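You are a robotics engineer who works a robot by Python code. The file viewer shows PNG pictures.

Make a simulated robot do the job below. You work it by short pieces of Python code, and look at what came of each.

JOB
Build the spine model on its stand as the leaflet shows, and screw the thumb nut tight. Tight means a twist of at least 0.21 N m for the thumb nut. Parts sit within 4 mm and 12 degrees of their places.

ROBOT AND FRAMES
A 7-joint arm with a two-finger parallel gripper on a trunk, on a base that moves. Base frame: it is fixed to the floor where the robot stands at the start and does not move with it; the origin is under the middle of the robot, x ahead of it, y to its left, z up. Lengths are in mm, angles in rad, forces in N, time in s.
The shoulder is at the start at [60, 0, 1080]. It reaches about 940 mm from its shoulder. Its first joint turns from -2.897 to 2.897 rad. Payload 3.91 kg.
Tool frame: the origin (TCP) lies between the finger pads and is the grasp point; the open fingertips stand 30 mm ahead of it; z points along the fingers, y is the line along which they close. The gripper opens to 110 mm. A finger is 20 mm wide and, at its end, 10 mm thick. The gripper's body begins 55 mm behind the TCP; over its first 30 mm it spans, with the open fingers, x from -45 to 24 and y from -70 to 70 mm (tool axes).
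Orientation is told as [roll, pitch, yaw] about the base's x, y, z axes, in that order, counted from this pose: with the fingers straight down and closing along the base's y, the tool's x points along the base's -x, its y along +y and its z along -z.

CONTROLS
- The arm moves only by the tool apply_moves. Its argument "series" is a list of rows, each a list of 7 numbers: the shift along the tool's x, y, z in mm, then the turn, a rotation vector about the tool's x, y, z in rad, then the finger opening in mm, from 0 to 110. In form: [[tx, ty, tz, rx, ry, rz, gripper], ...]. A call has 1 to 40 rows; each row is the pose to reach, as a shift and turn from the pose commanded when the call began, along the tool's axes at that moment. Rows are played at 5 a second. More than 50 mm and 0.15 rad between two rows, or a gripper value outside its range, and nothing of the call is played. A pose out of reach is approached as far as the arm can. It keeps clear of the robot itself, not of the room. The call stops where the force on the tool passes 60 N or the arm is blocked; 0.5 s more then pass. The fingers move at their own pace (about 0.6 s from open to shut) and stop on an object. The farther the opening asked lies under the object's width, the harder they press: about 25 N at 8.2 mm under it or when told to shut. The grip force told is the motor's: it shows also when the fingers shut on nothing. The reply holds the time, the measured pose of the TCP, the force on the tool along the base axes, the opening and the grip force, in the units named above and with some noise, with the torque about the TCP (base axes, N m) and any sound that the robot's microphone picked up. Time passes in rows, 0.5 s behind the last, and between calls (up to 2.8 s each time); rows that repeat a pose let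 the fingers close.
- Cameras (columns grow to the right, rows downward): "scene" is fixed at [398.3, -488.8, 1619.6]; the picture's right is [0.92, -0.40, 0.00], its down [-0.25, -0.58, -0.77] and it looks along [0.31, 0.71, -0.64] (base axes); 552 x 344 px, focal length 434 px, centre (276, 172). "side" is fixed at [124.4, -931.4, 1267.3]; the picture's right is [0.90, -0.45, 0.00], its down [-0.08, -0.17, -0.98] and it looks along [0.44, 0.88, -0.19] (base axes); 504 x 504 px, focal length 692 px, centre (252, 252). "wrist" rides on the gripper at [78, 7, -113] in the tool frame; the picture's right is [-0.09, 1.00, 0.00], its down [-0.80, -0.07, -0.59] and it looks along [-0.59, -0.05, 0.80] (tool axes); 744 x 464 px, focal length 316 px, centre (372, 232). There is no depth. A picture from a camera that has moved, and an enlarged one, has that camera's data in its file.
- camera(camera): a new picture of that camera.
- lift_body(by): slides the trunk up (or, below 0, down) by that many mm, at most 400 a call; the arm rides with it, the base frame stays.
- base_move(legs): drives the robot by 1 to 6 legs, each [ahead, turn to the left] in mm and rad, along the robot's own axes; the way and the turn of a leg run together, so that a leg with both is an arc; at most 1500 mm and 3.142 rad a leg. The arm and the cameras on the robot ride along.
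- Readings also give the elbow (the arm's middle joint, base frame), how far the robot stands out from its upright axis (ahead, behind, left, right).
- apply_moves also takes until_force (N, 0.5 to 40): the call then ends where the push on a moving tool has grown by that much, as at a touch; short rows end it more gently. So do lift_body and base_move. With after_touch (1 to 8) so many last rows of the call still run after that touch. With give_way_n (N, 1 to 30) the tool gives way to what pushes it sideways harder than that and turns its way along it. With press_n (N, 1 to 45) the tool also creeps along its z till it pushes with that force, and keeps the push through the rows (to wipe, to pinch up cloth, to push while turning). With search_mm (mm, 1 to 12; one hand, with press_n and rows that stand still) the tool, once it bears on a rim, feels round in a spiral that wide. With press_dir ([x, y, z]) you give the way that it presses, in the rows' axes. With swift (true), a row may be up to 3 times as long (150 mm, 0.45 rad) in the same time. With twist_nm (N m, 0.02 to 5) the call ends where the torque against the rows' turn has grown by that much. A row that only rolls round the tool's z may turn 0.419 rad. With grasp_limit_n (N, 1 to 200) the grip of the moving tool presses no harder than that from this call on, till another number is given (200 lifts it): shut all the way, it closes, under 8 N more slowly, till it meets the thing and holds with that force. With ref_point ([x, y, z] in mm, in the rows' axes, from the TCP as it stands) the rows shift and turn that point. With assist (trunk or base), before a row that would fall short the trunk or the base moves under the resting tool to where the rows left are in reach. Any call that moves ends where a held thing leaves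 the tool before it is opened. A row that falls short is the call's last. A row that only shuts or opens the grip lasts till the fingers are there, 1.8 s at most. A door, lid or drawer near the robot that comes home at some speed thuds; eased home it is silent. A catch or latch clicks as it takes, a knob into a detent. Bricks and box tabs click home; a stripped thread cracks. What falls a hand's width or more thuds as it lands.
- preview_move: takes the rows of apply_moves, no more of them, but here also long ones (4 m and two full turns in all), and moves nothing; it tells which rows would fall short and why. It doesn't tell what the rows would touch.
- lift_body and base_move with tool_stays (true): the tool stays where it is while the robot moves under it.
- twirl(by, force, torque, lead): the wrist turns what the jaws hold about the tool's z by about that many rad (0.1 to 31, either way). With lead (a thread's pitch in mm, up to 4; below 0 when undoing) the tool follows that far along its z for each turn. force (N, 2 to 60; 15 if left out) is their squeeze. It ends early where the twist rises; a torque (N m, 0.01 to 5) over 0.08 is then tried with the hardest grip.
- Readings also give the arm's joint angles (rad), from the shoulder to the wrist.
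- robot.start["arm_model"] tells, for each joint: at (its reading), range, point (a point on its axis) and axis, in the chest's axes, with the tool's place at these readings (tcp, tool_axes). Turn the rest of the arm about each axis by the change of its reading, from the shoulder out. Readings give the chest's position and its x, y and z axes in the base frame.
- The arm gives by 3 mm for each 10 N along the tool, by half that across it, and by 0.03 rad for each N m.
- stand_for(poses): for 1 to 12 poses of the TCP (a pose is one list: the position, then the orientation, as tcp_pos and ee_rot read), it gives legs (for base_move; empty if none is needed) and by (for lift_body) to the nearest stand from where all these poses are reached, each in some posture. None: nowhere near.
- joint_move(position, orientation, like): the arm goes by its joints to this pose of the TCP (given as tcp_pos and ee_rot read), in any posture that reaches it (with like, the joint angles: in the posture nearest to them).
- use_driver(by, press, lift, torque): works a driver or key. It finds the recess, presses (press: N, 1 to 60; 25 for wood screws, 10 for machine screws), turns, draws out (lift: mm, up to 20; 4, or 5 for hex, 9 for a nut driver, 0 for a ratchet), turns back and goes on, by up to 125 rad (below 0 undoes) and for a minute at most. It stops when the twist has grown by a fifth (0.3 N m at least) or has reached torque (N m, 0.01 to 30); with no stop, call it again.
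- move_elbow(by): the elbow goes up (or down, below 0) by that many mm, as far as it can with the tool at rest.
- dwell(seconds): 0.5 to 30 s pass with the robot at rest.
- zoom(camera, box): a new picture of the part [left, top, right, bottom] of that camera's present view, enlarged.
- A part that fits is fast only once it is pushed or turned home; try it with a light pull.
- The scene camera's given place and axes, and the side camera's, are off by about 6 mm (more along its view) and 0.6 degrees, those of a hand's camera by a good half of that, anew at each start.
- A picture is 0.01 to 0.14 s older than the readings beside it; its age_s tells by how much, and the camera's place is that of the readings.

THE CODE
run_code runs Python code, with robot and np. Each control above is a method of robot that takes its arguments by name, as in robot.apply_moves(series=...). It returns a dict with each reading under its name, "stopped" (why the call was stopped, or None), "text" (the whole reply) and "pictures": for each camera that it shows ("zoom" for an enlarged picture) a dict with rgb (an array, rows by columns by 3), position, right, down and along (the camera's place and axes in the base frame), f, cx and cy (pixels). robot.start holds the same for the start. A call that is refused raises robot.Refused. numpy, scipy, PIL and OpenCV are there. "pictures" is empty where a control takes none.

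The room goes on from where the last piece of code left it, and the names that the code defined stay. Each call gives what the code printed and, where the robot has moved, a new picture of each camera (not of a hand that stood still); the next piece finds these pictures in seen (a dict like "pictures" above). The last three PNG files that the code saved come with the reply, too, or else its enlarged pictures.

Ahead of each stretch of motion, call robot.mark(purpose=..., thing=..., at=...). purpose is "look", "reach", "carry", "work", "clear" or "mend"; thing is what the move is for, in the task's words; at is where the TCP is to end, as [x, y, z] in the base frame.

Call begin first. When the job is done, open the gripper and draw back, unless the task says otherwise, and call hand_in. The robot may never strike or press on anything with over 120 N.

Request:
begin()

```text
The code runs in /workdir/runs/start0.
clock: 0.0
tcp_pos: [352.5, 173.5, 1194.5]
ee_rot: [-0.001, 0.001, -0.001]
contact_force: [-0.4, -0.3, 0.0]
moment: [-0.01, -0.02, 0.0]
finger_gap: 110.0
grasp_force: 0.1
joint angles: [-0.627, -0.117, -0.086, 1.97, -0.01, 1.288, 0.546]
elbow: [55.6, -7.7, 1461.8]
trunk travel left (down, up): [-525.0, 85.0]
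robot x, y, heading: [-0.8, 3.1, -0.001]
stands out: [406.0, 250.0, 258.0, 258.0]
chest position: [-0.2, -1.1, 1079.3]
chest axes: [[1.0, 0.0, 0.0], [0.0, 1.0, -0.0001], [0.0, 0.0001, 1.0]]
at 0 s; pictures: scene, wrist, side
```

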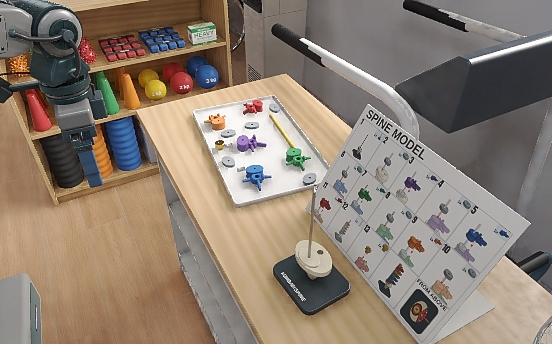

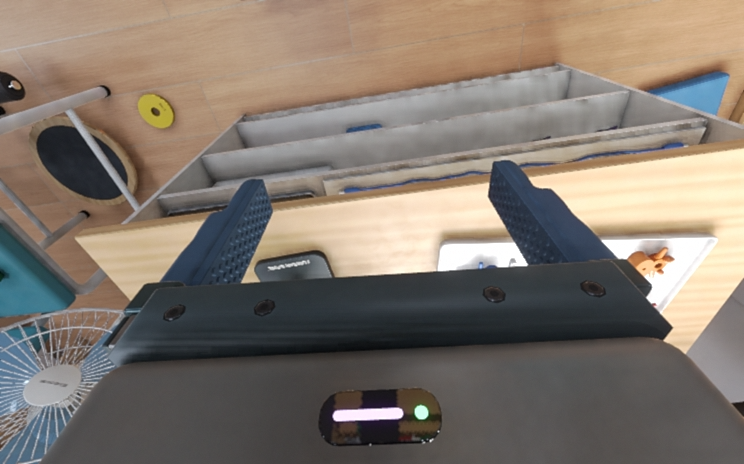

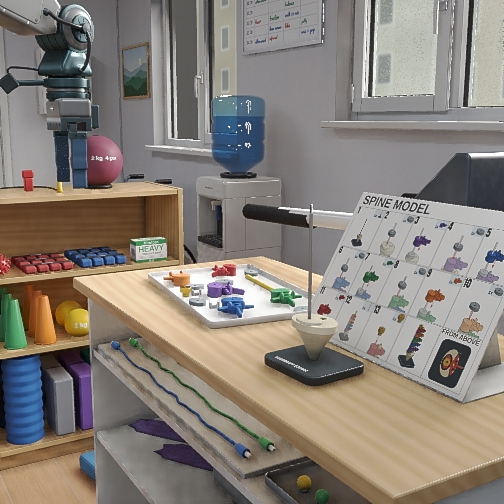

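```python
from PIL import Image
import os
print(robot.start.keys())
print(robot.start['arm_model'])
def sv(p,name):
    Image.fromarray(np.asarray(p['rgb']).astype(np.uint8)).save(name)
r=robot.zoom(camera='scene',box=[300,95,540,344]); p=r['pictures']['zoom']; print(p['rgb'].shape,{k:v for k,v in p.items() if k!='rgb'}); sv(p,'z1.png')
r=robot.zoom(camera='side',box=[310,185,504,405]); p=r['pictures']['zoom']; print(p['rgb'].shape,{k:v for k,v in p.items() if k!='rgb'}); sv(p,'z2.png')
r=robot.zoom(camera='scene',box=[185,85,335,215]); p=r['pictures']['zoom']; print(p['rgb'].shape); sv(p,'z3.png')
```

```text
dict_keys(['stopped', 'text', 'clock', 'tcp_pos', 'ee_rot', 'contact_force', 'moment', 'finger_gap', 'grasp_force', 'joint angles', 'elbow', 'trunk travel left (down, up)', 'robot x, y, heading', 'stands out', 'chest position', 'chest axes', 'pictures', 'arm_model'])
{'at': [-0.62727, -0.11694, -0.08482, 1.97048, -0.0103, 1.28753, 0.54594], 'range': [[-2.86234, 2.86234], [-1.46608, 2.05949], [-2.56563, 2.56563], [0.03491, 2.56563], [-2.86234, 2.86234], [-2.00713, 2.00713], [-3.00197, 3.00197]], 'point': [[60.0, -0.1, -159.9], [60.0, -0.1, 0.1], [49.2, -7.9, 113.3], [56.3, -6.8, 381.9], [157.4, 54.2, 386.9], [352.7, 172.8, 320.3], [352.7, 172.8, 250.3]], 'axis': [[0.0, 0.0001, -1.0], [-0.587, 0.8096, 0.0001], [-0.0944, -0.0686, 0.9932], [-0.5167, 0.8561, 0.01], [0.8206, 0.4986, -0.2795], [-0.5192, 0.8546, 0.0001], [0.0, 0.0001, -1.0]], 'slides': [False, False, False, False, False, False, False], 'tcp': [352.7, 172.9, 115.3], 'tool_axes': [[-1.0, 0.0001, 0.0], [0.0001, 1.0, 0.0001], [0.0, 0.0001, -1.0]]}
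(344, 552, 3) {'position': array([ 398.3, -488.8, 1619.6]), 'right': array([ 0.9171, -0.3987,  0.    ]), 'down': array([-0.2534, -0.5828, -0.7721]), 'along': array([ 0.3079,  0.7081, -0.6355]), 'f': 600.3, 'cx': 170.7, 'cy': 106.4, 'age_s': 0.047}
(504, 504, 3) {'position': array([ 124.4, -931.4, 1267.3]), 'right': array([ 0.8952, -0.4457,  0.    ]), 'down': array([-0.0835, -0.1676, -0.9823]), 'along': array([ 0.4379,  0.8793, -0.1873]), 'f': 1586.1, 'cx': -73.3, 'cy': 153.5, 'age_s': 0.094}
(344, 552, 3)
at 0 s; pictures: z1.png, z2.png, z3.png
```

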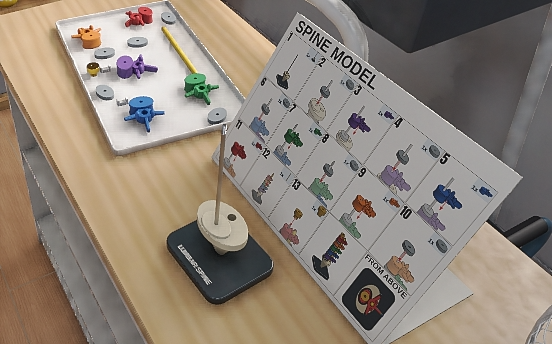

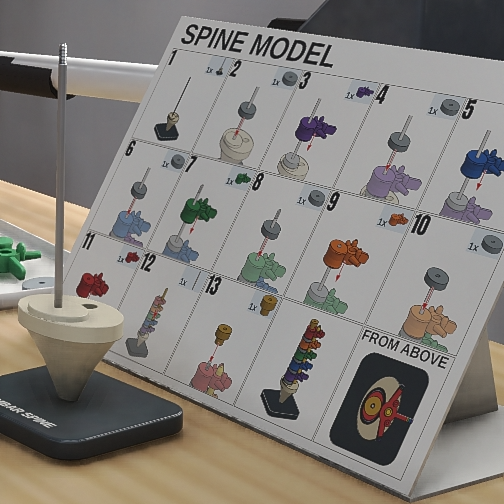

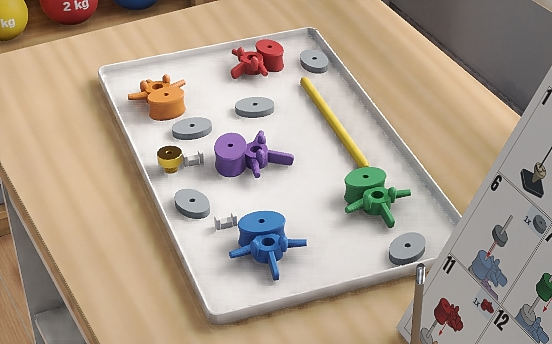

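```python
def zm(cam,box,name=None,scale=1):
    r=robot.zoom(camera=cam,box=box); p=r['pictures']['zoom']
    if name:
        im=Image.fromarray(np.asarray(p['rgb']).astype(np.uint8))
        if scale!=1: im=im.resize((int(im.width*scale),int(im.height*scale)),Image.LANCZOS)
        im.save(name)
    return p
zm('side',[335,205,425,295],'z1.png',2)
zm('side',[414,215,504,305],'z2.png',2)
zm('side',[320,280,410,370],'z3.png',2)
```

```text
at 0 s; pictures: z1.png, z2.png, z3.png
```

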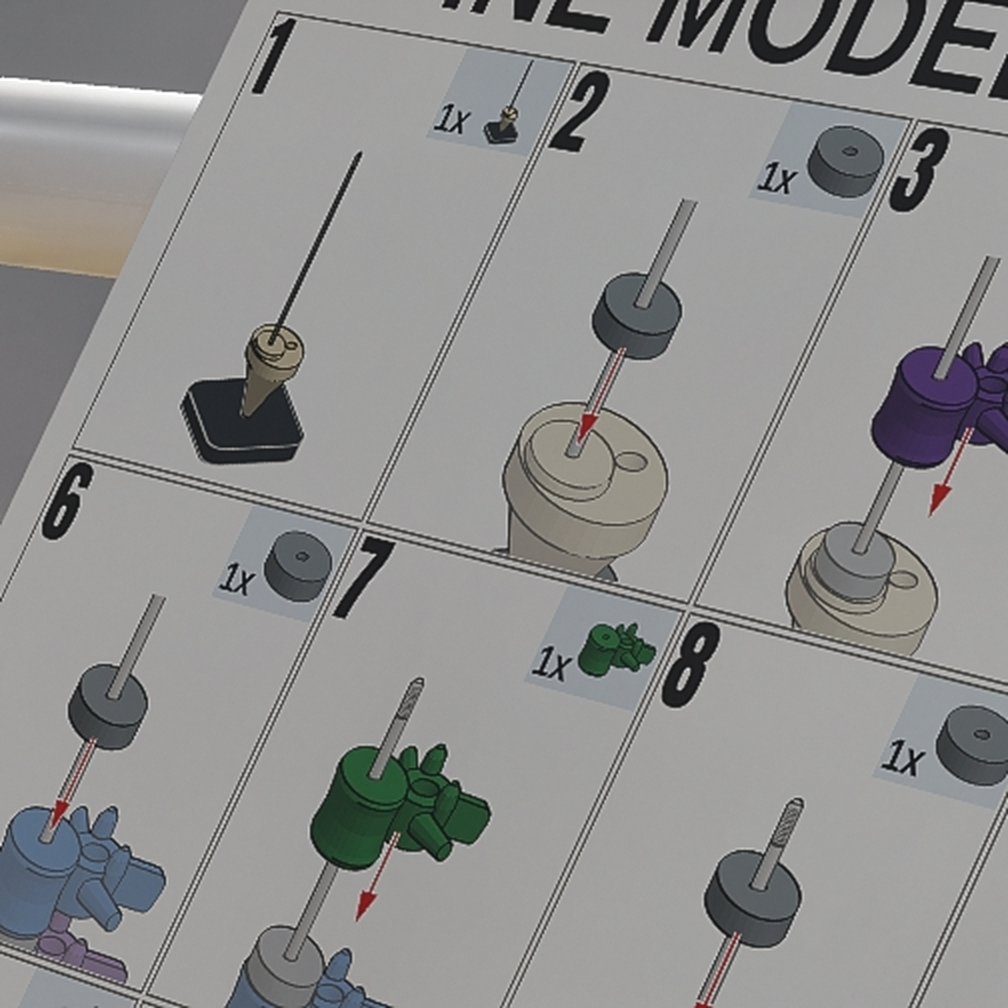

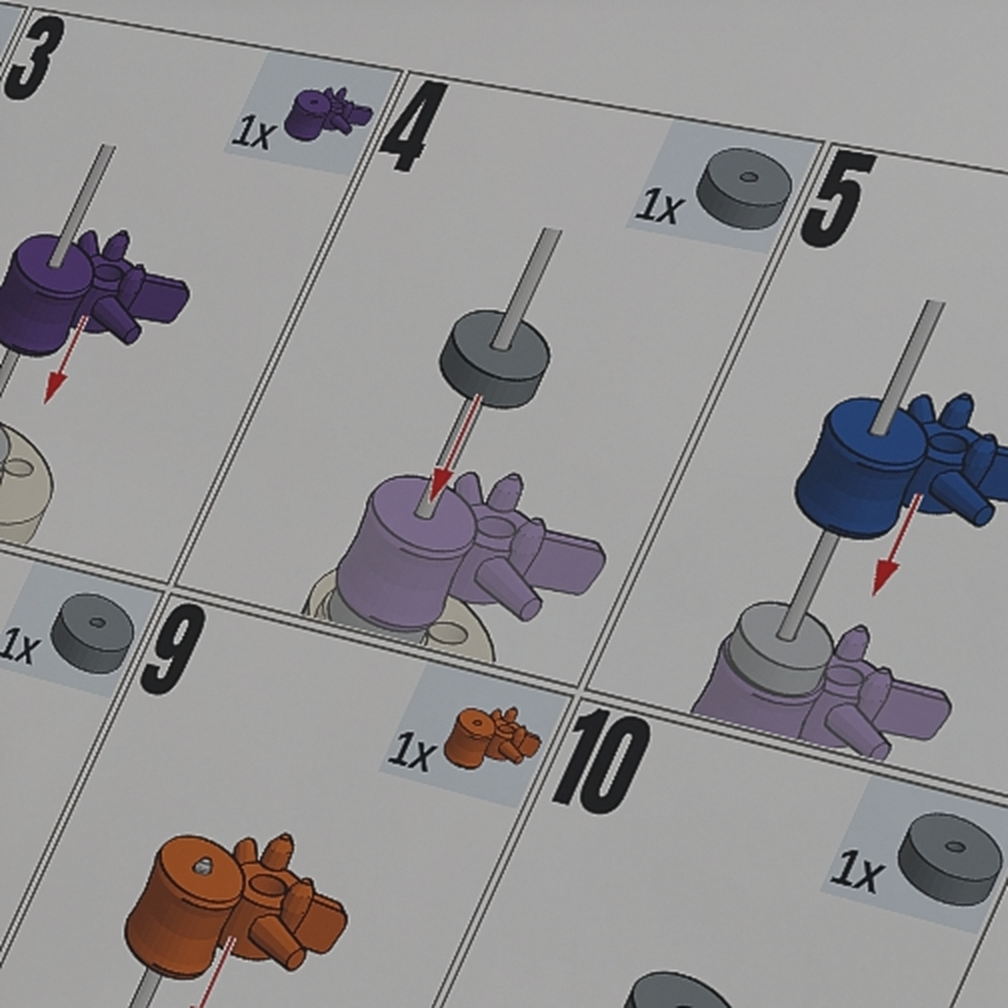

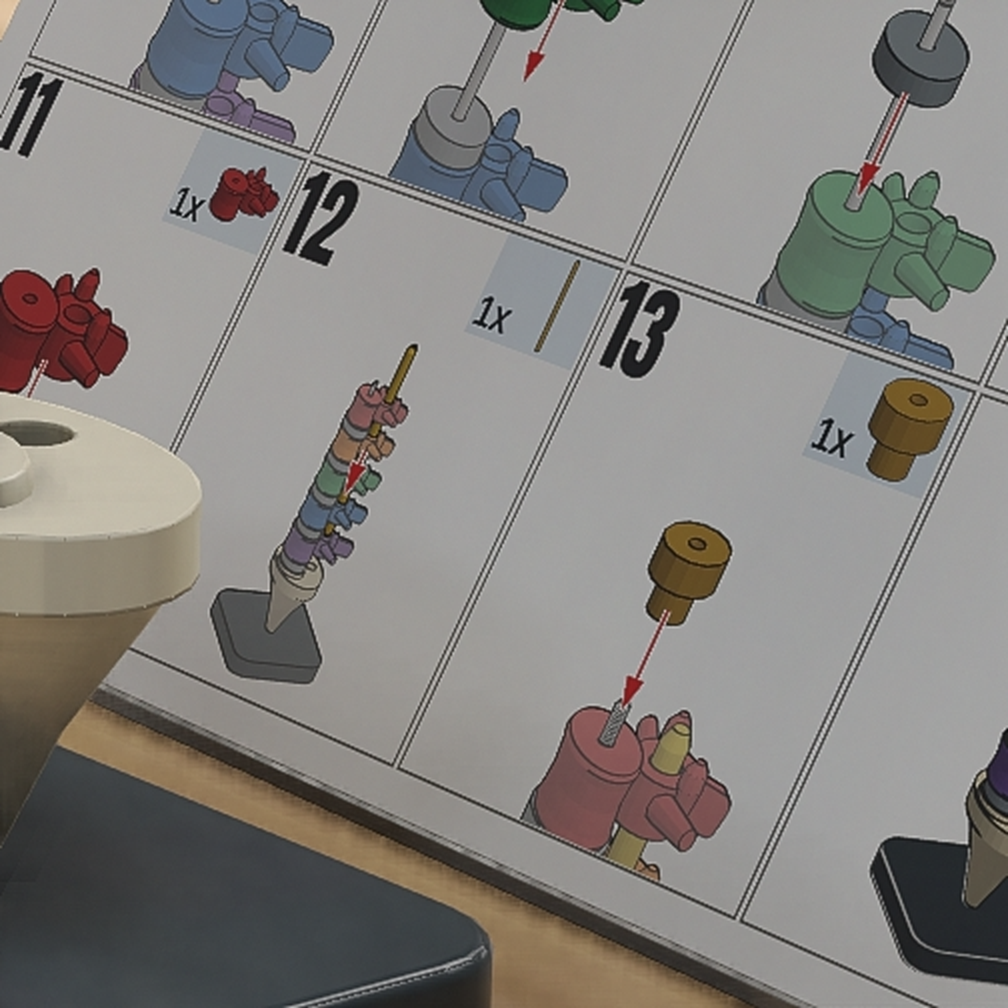

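```python
zm('side',[390,305,484,399],'z1.png',2)
zm('scene',[370,255,470,340],'z2.png',2)
zm('side',[390,255,484,349],'z3.png',2)
```

```text
at 0 s; pictures: z1.png, z2.png, z3.png
```

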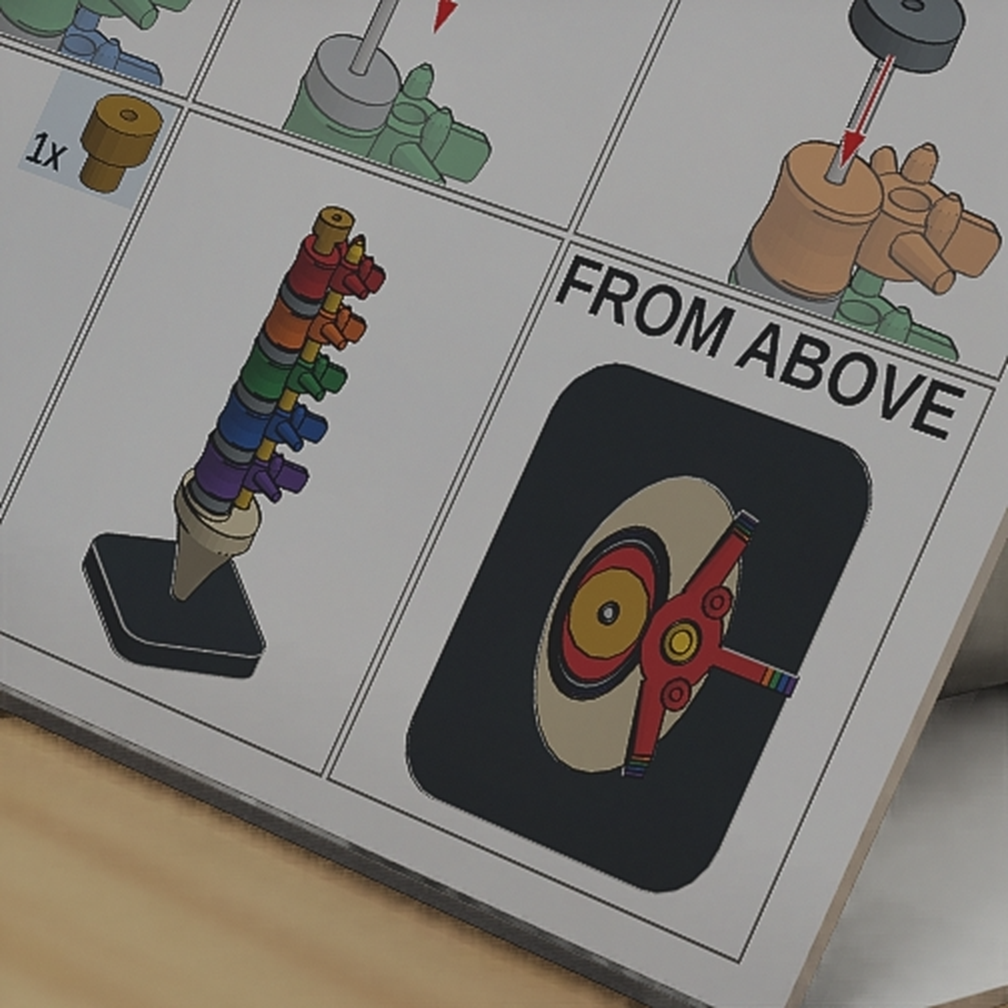

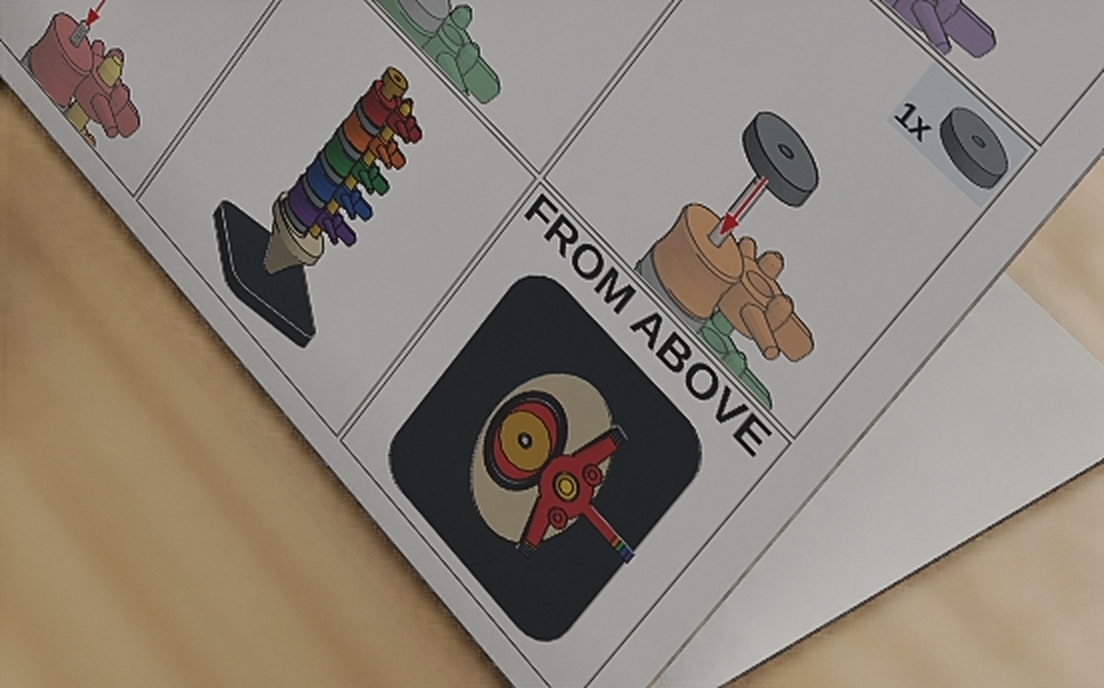

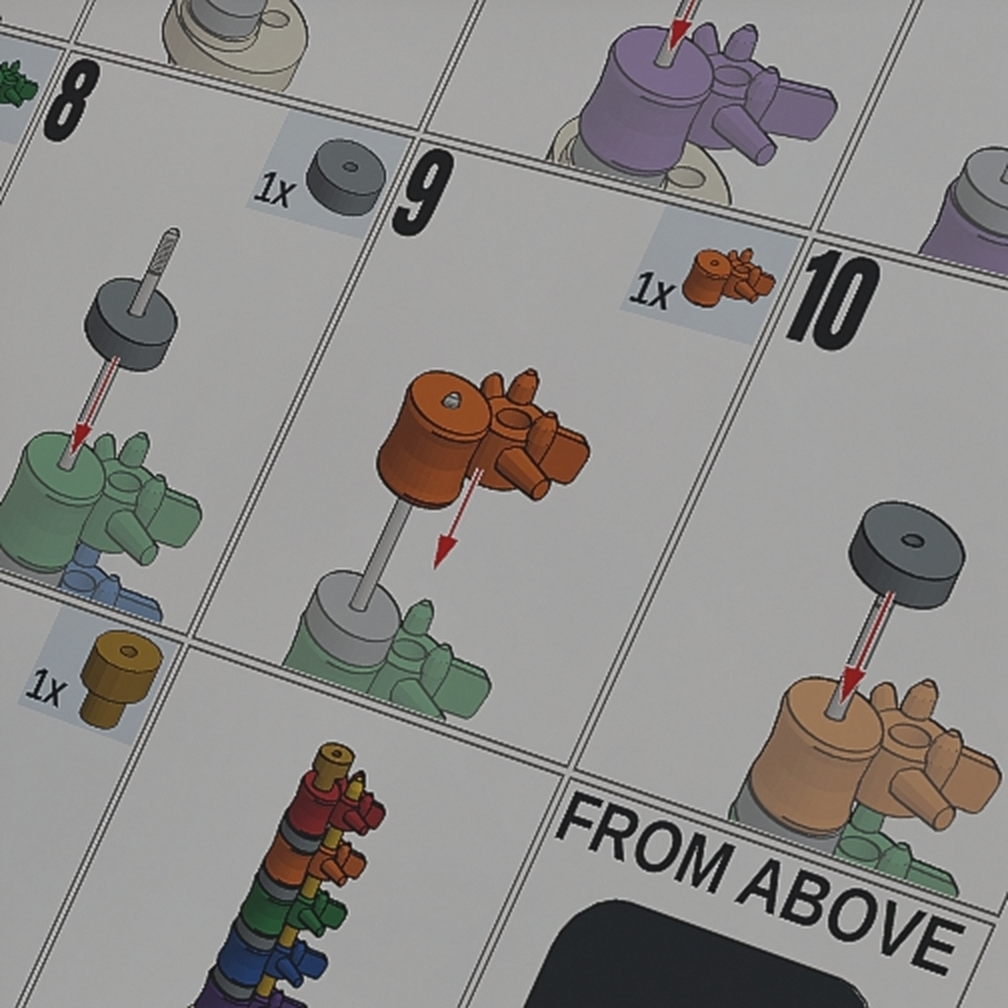

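```python
Z={}
Z['a']=zm('scene',[195,92,287,149],'z1.png',2)
Z['b']=zm('scene',[205,135,297,192],'z2.png',2)
Z['c']=zm('scene',[240,130,332,187],'z3.png',2)
for k in Z: print({a:b for a,b in Z[k].items() if a!='rgb'})
```

```text
{'position': array([ 398.3, -488.8, 1619.6]), 'right': array([ 0.9171, -0.3987,  0.    ]), 'down': array([-0.2534, -0.5828, -0.7721]), 'along': array([ 0.3079,  0.7081, -0.6355]), 'f': 2607.0, 'cx': 486.0, 'cy': 481.0, 'age_s': 0.047}
{'position': array([ 398.3, -488.8, 1619.6]), 'right': array([ 0.9171, -0.3987,  0.    ]), 'down': array([-0.2534, -0.5828, -0.7721]), 'along': array([ 0.3079,  0.7081, -0.6355]), 'f': 2607.0, 'cx': 426.0, 'cy': 223.0, 'age_s': 0.047}
{'position': array([ 398.3, -488.8, 1619.6]), 'right': array([ 0.9171, -0.3987,  0.    ]), 'down': array([-0.2534, -0.5828, -0.7721]), 'along': array([ 0.3079,  0.7081, -0.6355]), 'f': 2607.0, 'cx': 216.0, 'cy': 253.0, 'age_s': 0.047}
at 0 s; pictures: z1.png, z2.png, z3.png
```

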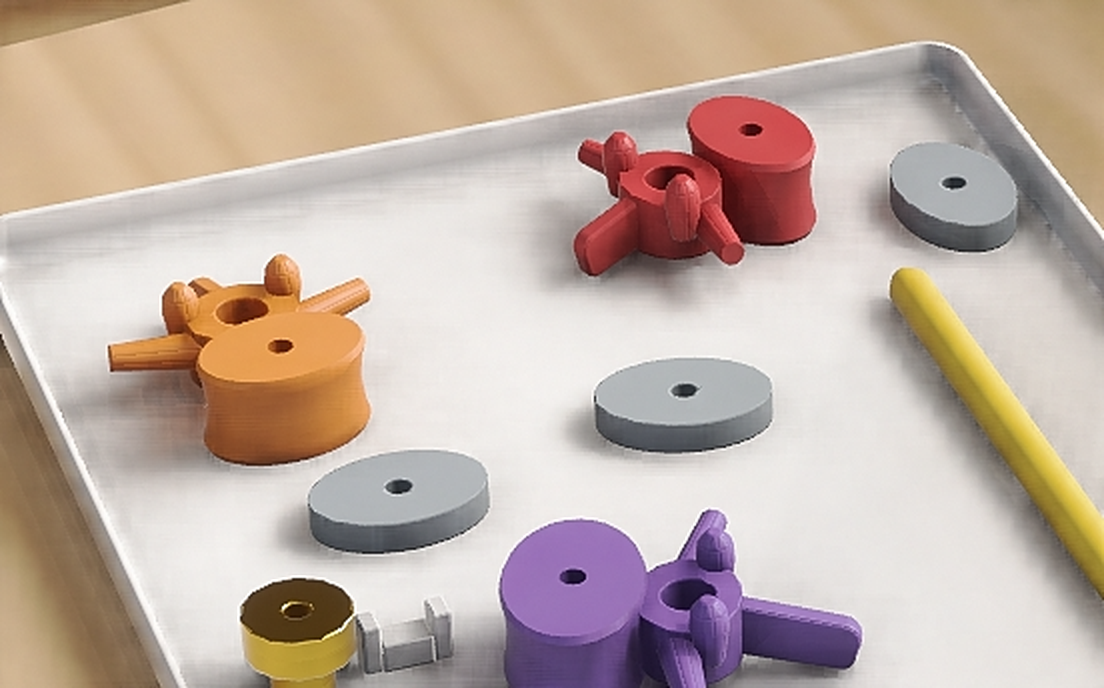

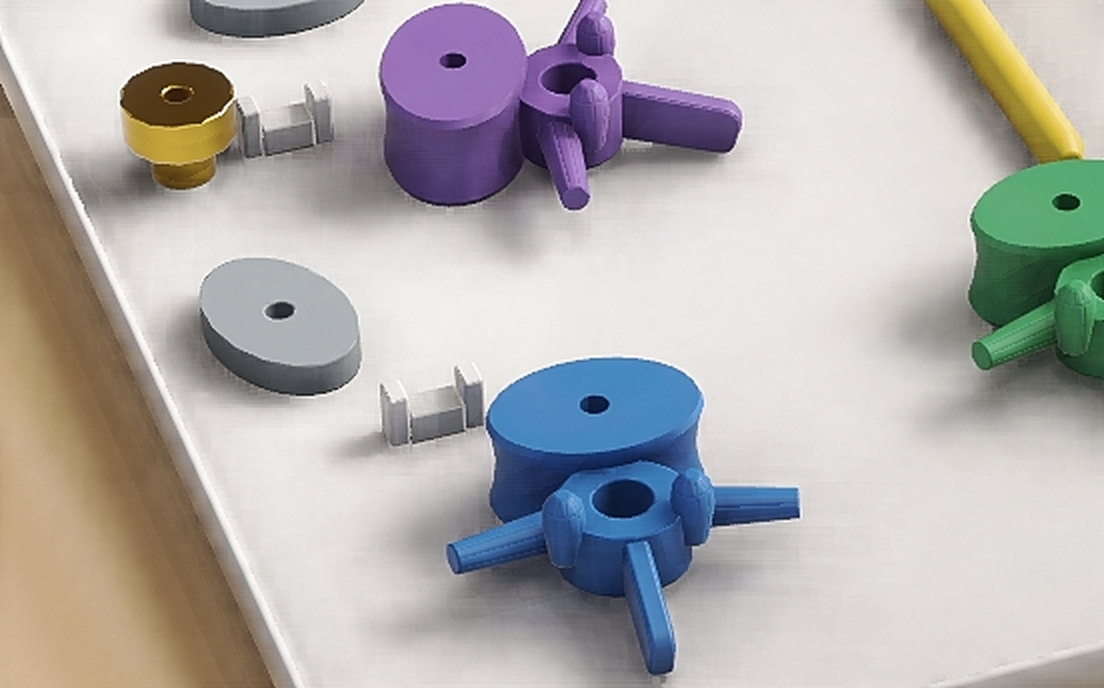

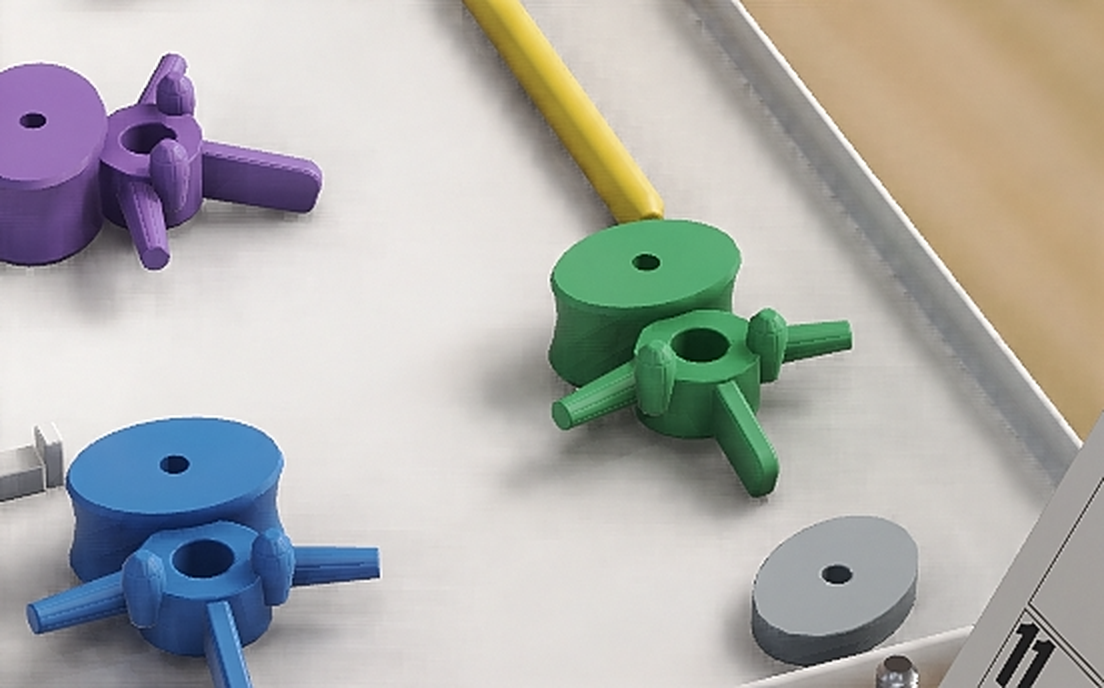

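```python
Z['d']=zm('side',[160,245,244,329],'z1.png',2)
Z['e']=zm('side',[225,245,309,329],'z2.png',2)
Z['f']=zm('side',[260,290,370,400],'z3.png',2)
for k in 'def': print({a:b for a,b in Z[k].items() if a!='rgb'})
```

```text
{'position': array([ 124.4, -931.4, 1267.3]), 'right': array([ 0.8952, -0.4457,  0.    ]), 'down': array([-0.0835, -0.1676, -0.9823]), 'along': array([ 0.4379,  0.8793, -0.1873]), 'f': 4154.2, 'cx': 552.0, 'cy': 42.0, 'age_s': 0.094}
{'position': array([ 124.4, -931.4, 1267.3]), 'right': array([ 0.8952, -0.4457,  0.    ]), 'down': array([-0.0835, -0.1676, -0.9823]), 'along': array([ 0.4379,  0.8793, -0.1873]), 'f': 4154.2, 'cx': 162.0, 'cy': 42.0, 'age_s': 0.094}
{'position': array([ 124.4, -931.4, 1267.3]), 'right': array([ 0.8952, -0.4457,  0.    ]), 'down': array([-0.0835, -0.1676, -0.9823]), 'along': array([ 0.4379,  0.8793, -0.1873]), 'f': 3172.3, 'cx': -36.7, 'cy': -174.1, 'age_s': 0.094}
at 0 s; pictures: z1.png, z2.png, z3.png
```

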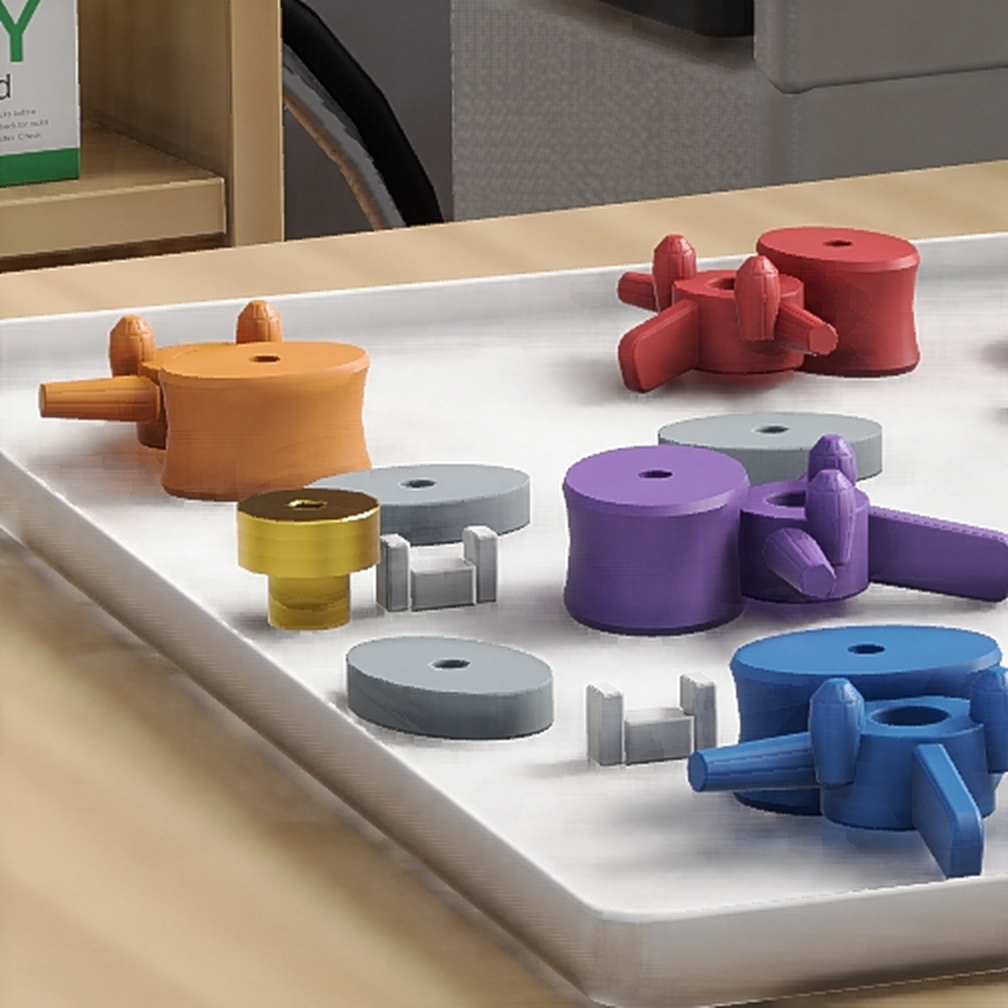

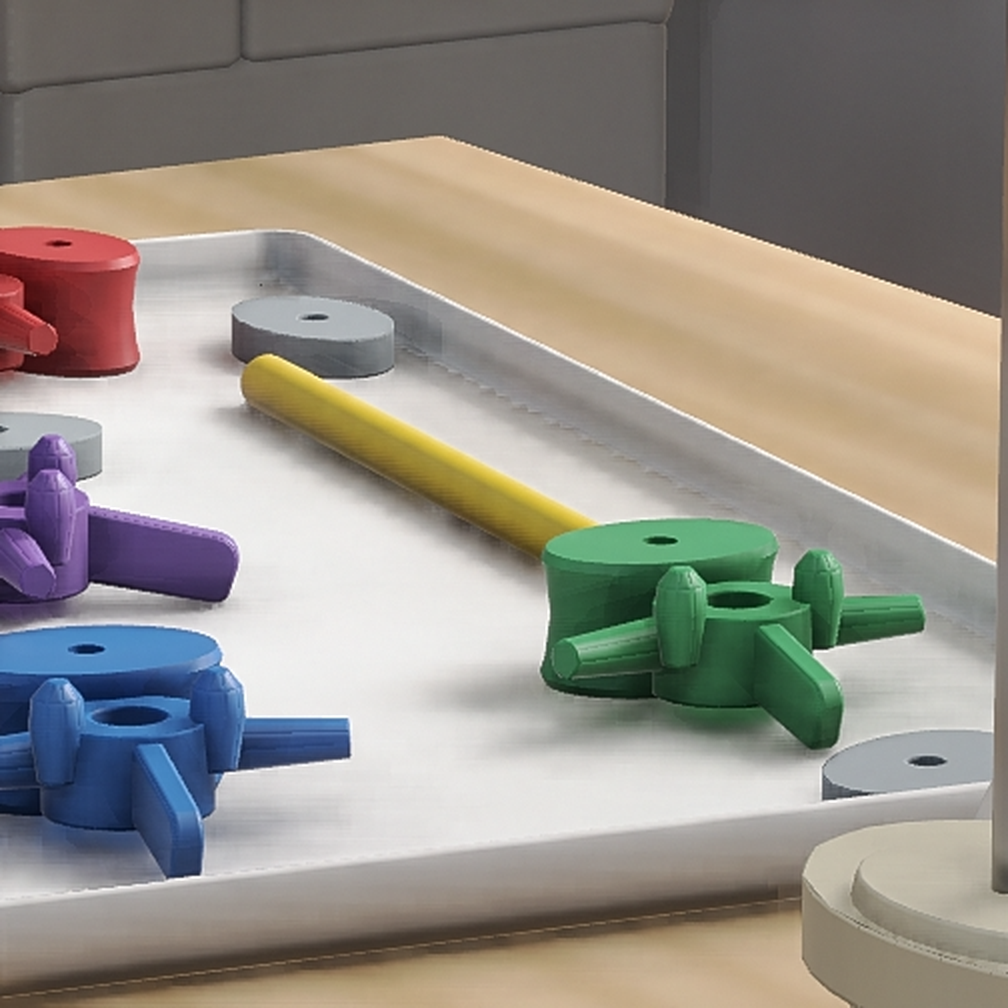

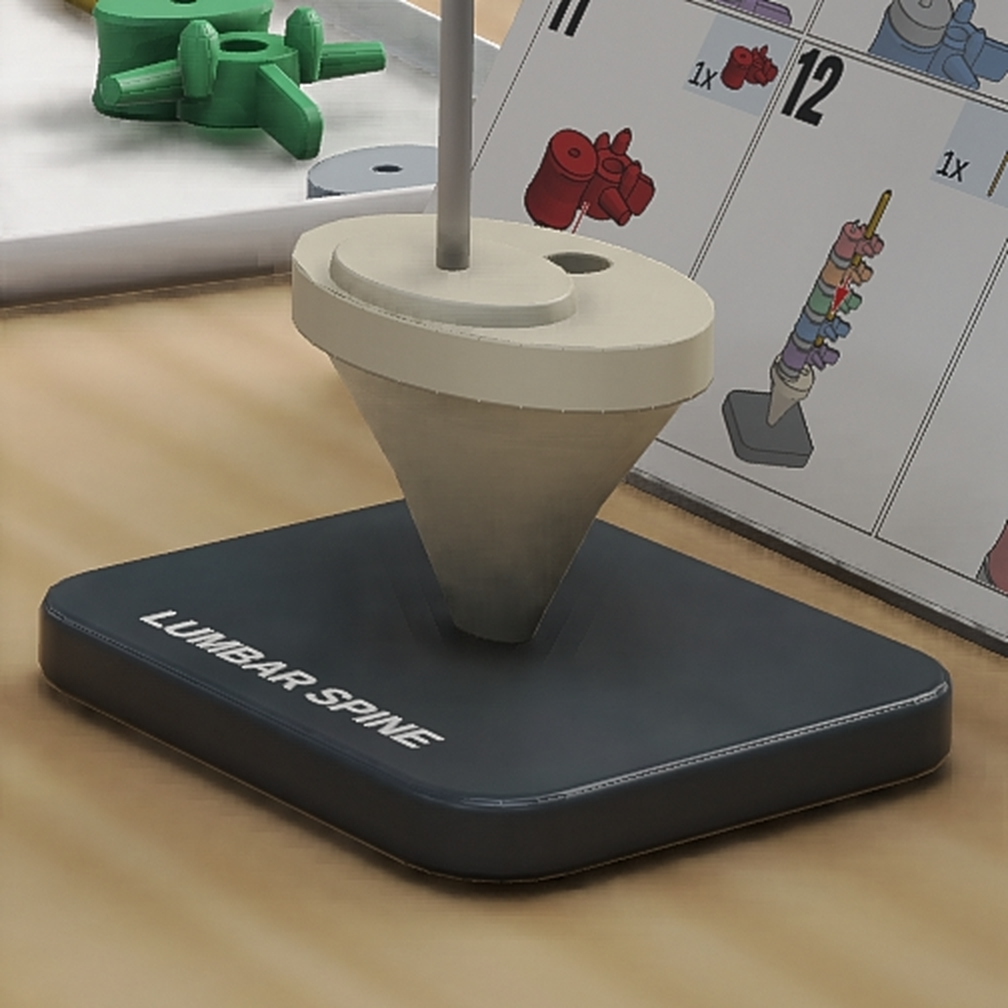

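```python
Z['g']=zm('scene',[255,232,389,316],'z1.png',2)
Z['h']=zm('scene',[270,172,362,229],'z2.png',2)
Z['i']=zm('side',[270,190,354,274],'z3.png',2)
for k in 'ghi': print({a:b for a,b in Z[k].items() if a!='rgb'})
```

```text
{'position': array([ 398.3, -488.8, 1619.6]), 'right': array([ 0.9171, -0.3987,  0.    ]), 'down': array([-0.2534, -0.5828, -0.7721]), 'along': array([ 0.3079,  0.7081, -0.6355]), 'f': 1779.4, 'cx': 87.6, 'cy': -245.7, 'age_s': 0.047}
{'position': array([ 398.3, -488.8, 1619.6]), 'right': array([ 0.9171, -0.3987,  0.    ]), 'down': array([-0.2534, -0.5828, -0.7721]), 'along': array([ 0.3079,  0.7081, -0.6355]), 'f': 2607.0, 'cx': 36.0, 'cy': 1.0, 'age_s': 0.047}
{'position': array([ 124.4, -931.4, 1267.3]), 'right': array([ 0.8952, -0.4457,  0.    ]), 'down': array([-0.0835, -0.1676, -0.9823]), 'along': array([ 0.4379,  0.8793, -0.1873]), 'f': 4154.2, 'cx': -108.0, 'cy': 372.0, 'age_s': 0.094}
at 0 s; pictures: z1.png, z2.png, z3.png
```

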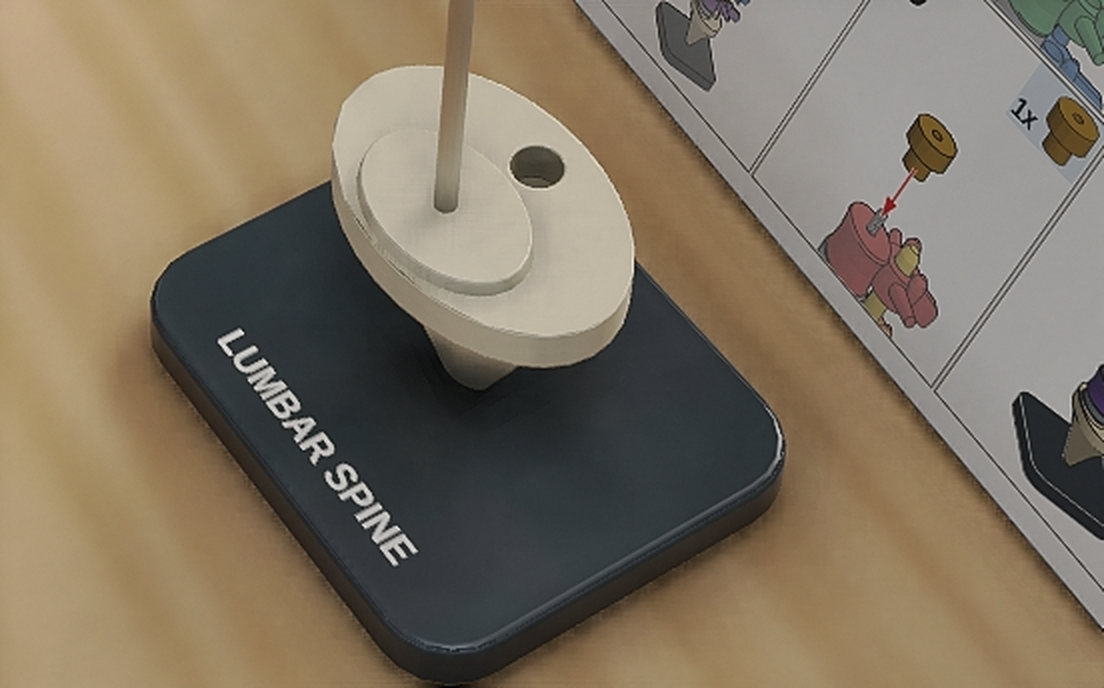

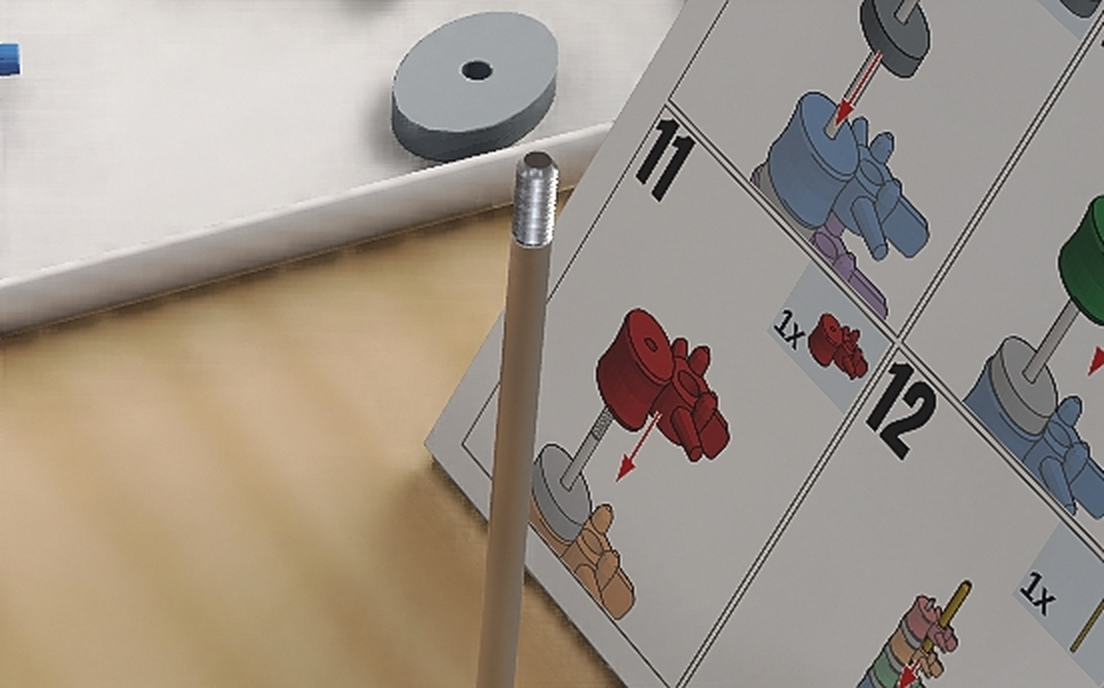

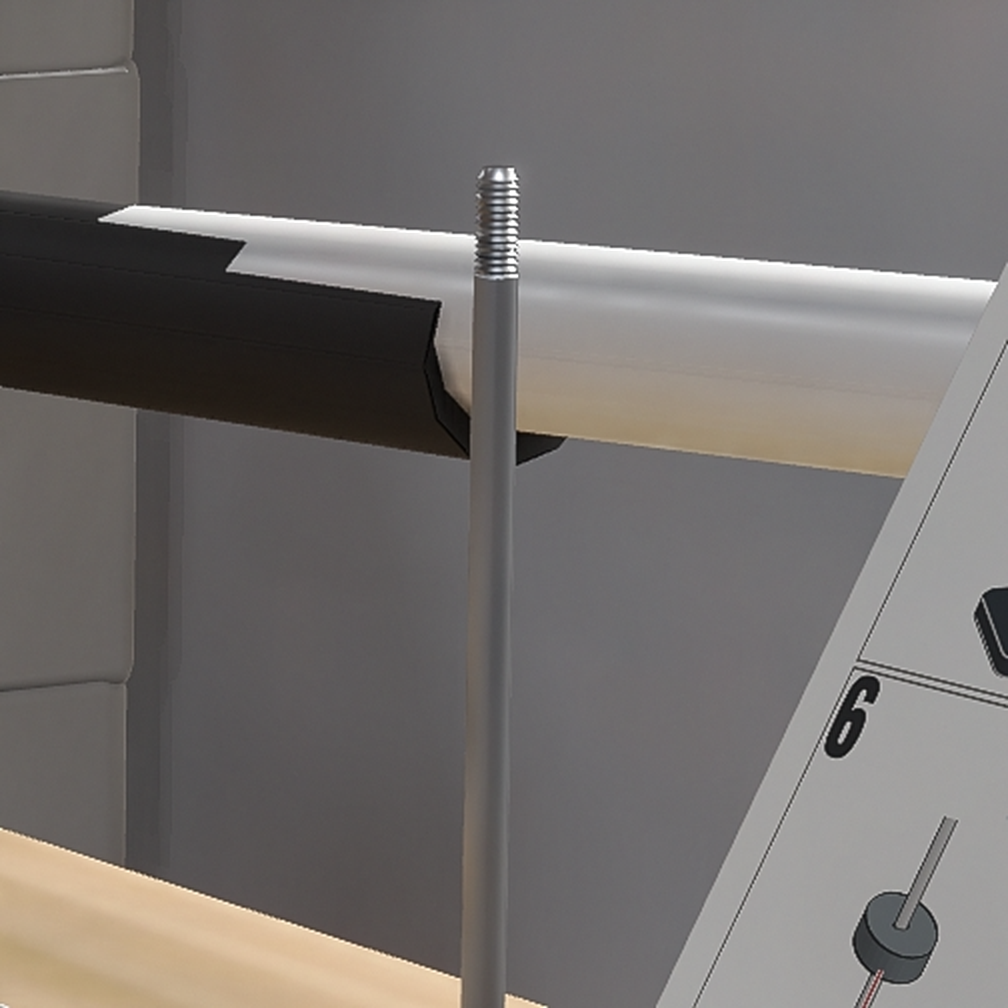

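```python
from scipy.spatial.transform import Rotation as Rot
from scipy.optimize import least_squares
import cv2
def ray(p,u,v,s=1):
    u=u/s; v=v/s
    d=np.array(p['along'])+np.array(p['right'])*(u-p['cx'])/p['f']+np.array(p['down'])*(v-p['cy'])/p['f']
    return np.array(p['position'],float),d/np.linalg.norm(d)
def proj(p,X):
    d=np.asarray(X,float)-np.array(p['position'])
    z=d@np.array(p['along'])
    return np.stack([p['cx']+p['f']*(d@np.array(p['right']))/z,p['cy']+p['f']*(d@np.array(p['down']))/z],-1)
def tri(*rays):
    A=np.zeros((3,3));b=np.zeros(3)
    for o,d in rays:
        M=np.eye(3)-np.outer(d,d);A+=M;b+=M@o
    X=np.linalg.solve(A,b)
    return X,[np.linalg.norm(np.cross(X-o,d)) for o,d in rays]
def onz(r,z):
    o,d=r; return o+d*(z-o[2])/d[2]
obs={
'orange':(('a',281,346),('d',266,358)),
'red':(('a',750,130),('d',839,243)),
'purple':(('a',572,577),('d',656,474)),
'blue':(('b',594,404),('d',866,649)),
'green':(('c',646,262),('e',660,541)),
'nut':(('a',297,610),('d',308,504)),
'dA':(('a',398,486),('d',418,483)),
'dB':(('a',684,390),('d',770,429)),
'dC':(('a',954,183),('e',314,317)),
'dD':(('b',280,310),('d',450,663)),
'dE':(('c',837,574),('e',927,761)),
'blue_c':(('b',623,498),('d',907,715)),
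'green_c':(('c',700,344),('e',740,599)),
'tip':(('h',537,160),('i',497,167)),
'rodbase':(('g',445,206),('f',453,265)),
'sacr_hole':(('g',537,167),('f',580,263)),
}
P0={}
for k,(a,b) in obs.items():
    X,e=tri(ray(Z[a[0]],a[1],a[2],2),ray(Z[b[0]],b[1],b[2],2)); P0[k]=X
    print(k,X.round(1),np.round(e,1))
print(robot.start['text'])
```

```text
orange [688.6 594.1 905.3] [8.1 8.1]
red [837.  646.2 904.7] [9.2 9.2]
purple [721.7 474.  903.3] [7.6 7.6]
blue [705.6 343.  901.5] [6.6 6.6]
green [833.  369.5 900.5] [7.3 7.3]
nut [658.3 490.3 901. ] [7.3 7.3]
dA [702.6 548.3 887.8] [8. 8.]
dB [783.7 561.4 887.2] [8.1 8.1]
dC [887.8 626.6 887.1] [9.1 9.1]
dD [658.7 420.3 886.6] [6.8 6.8]
dE [832.8 271.6 882.8] [6.7 6.7]
blue_c [701.5 316.7 896.4] [6.2 6.2]
green_c [834.1 342.2 895.6] [7.6 7.6]
tip [ 679.9  -13.8 1139.6] [3.9 3.9]
rodbase [678.7 -15.  955.1] [4.2 4.2]
sacr_hole [707.  -10.3 950.5] [4.9 4.9]
clock: 0.0
tcp_pos: [352.5, 173.5, 1194.5]
ee_rot: [-0.001, 0.001, -0.001]
contact_force: [-0.4, -0.3, 0.0]
moment: [-0.01, -0.02, 0.0]
finger_gap: 110.0
grasp_force: 0.1
joint angles: [-0.627, -0.117, -0.086, 1.97, -0.01, 1.288, 0.546]
elbow: [55.6, -7.7, 1461.8]
trunk travel left (down, up): [-525.0, 85.0]
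robot x, y, heading: [-0.8, 3.1, -0.001]
stands out: [406.0, 250.0, 258.0, 258.0]
chest position: [-0.2, -1.1, 1079.3]
chest axes: [[1.0, 0.0, 0.0], [0.0, 1.0, -0.0001], [0.0, 0.0001, 1.0]]
at 0 s; pictures: none, as the robot has not moved
```

```python
Z['j']=zm('scene',[40,125,132,195],'z1.png',2)
Z['k']=zm('side',[25,115,109,199],'z2.png',2)
Z['l']=zm('side',[0,0,200,200],'z3.png',2)
```

```text
at 0 s; pictures: z1.png, z2.png, z3.png
```

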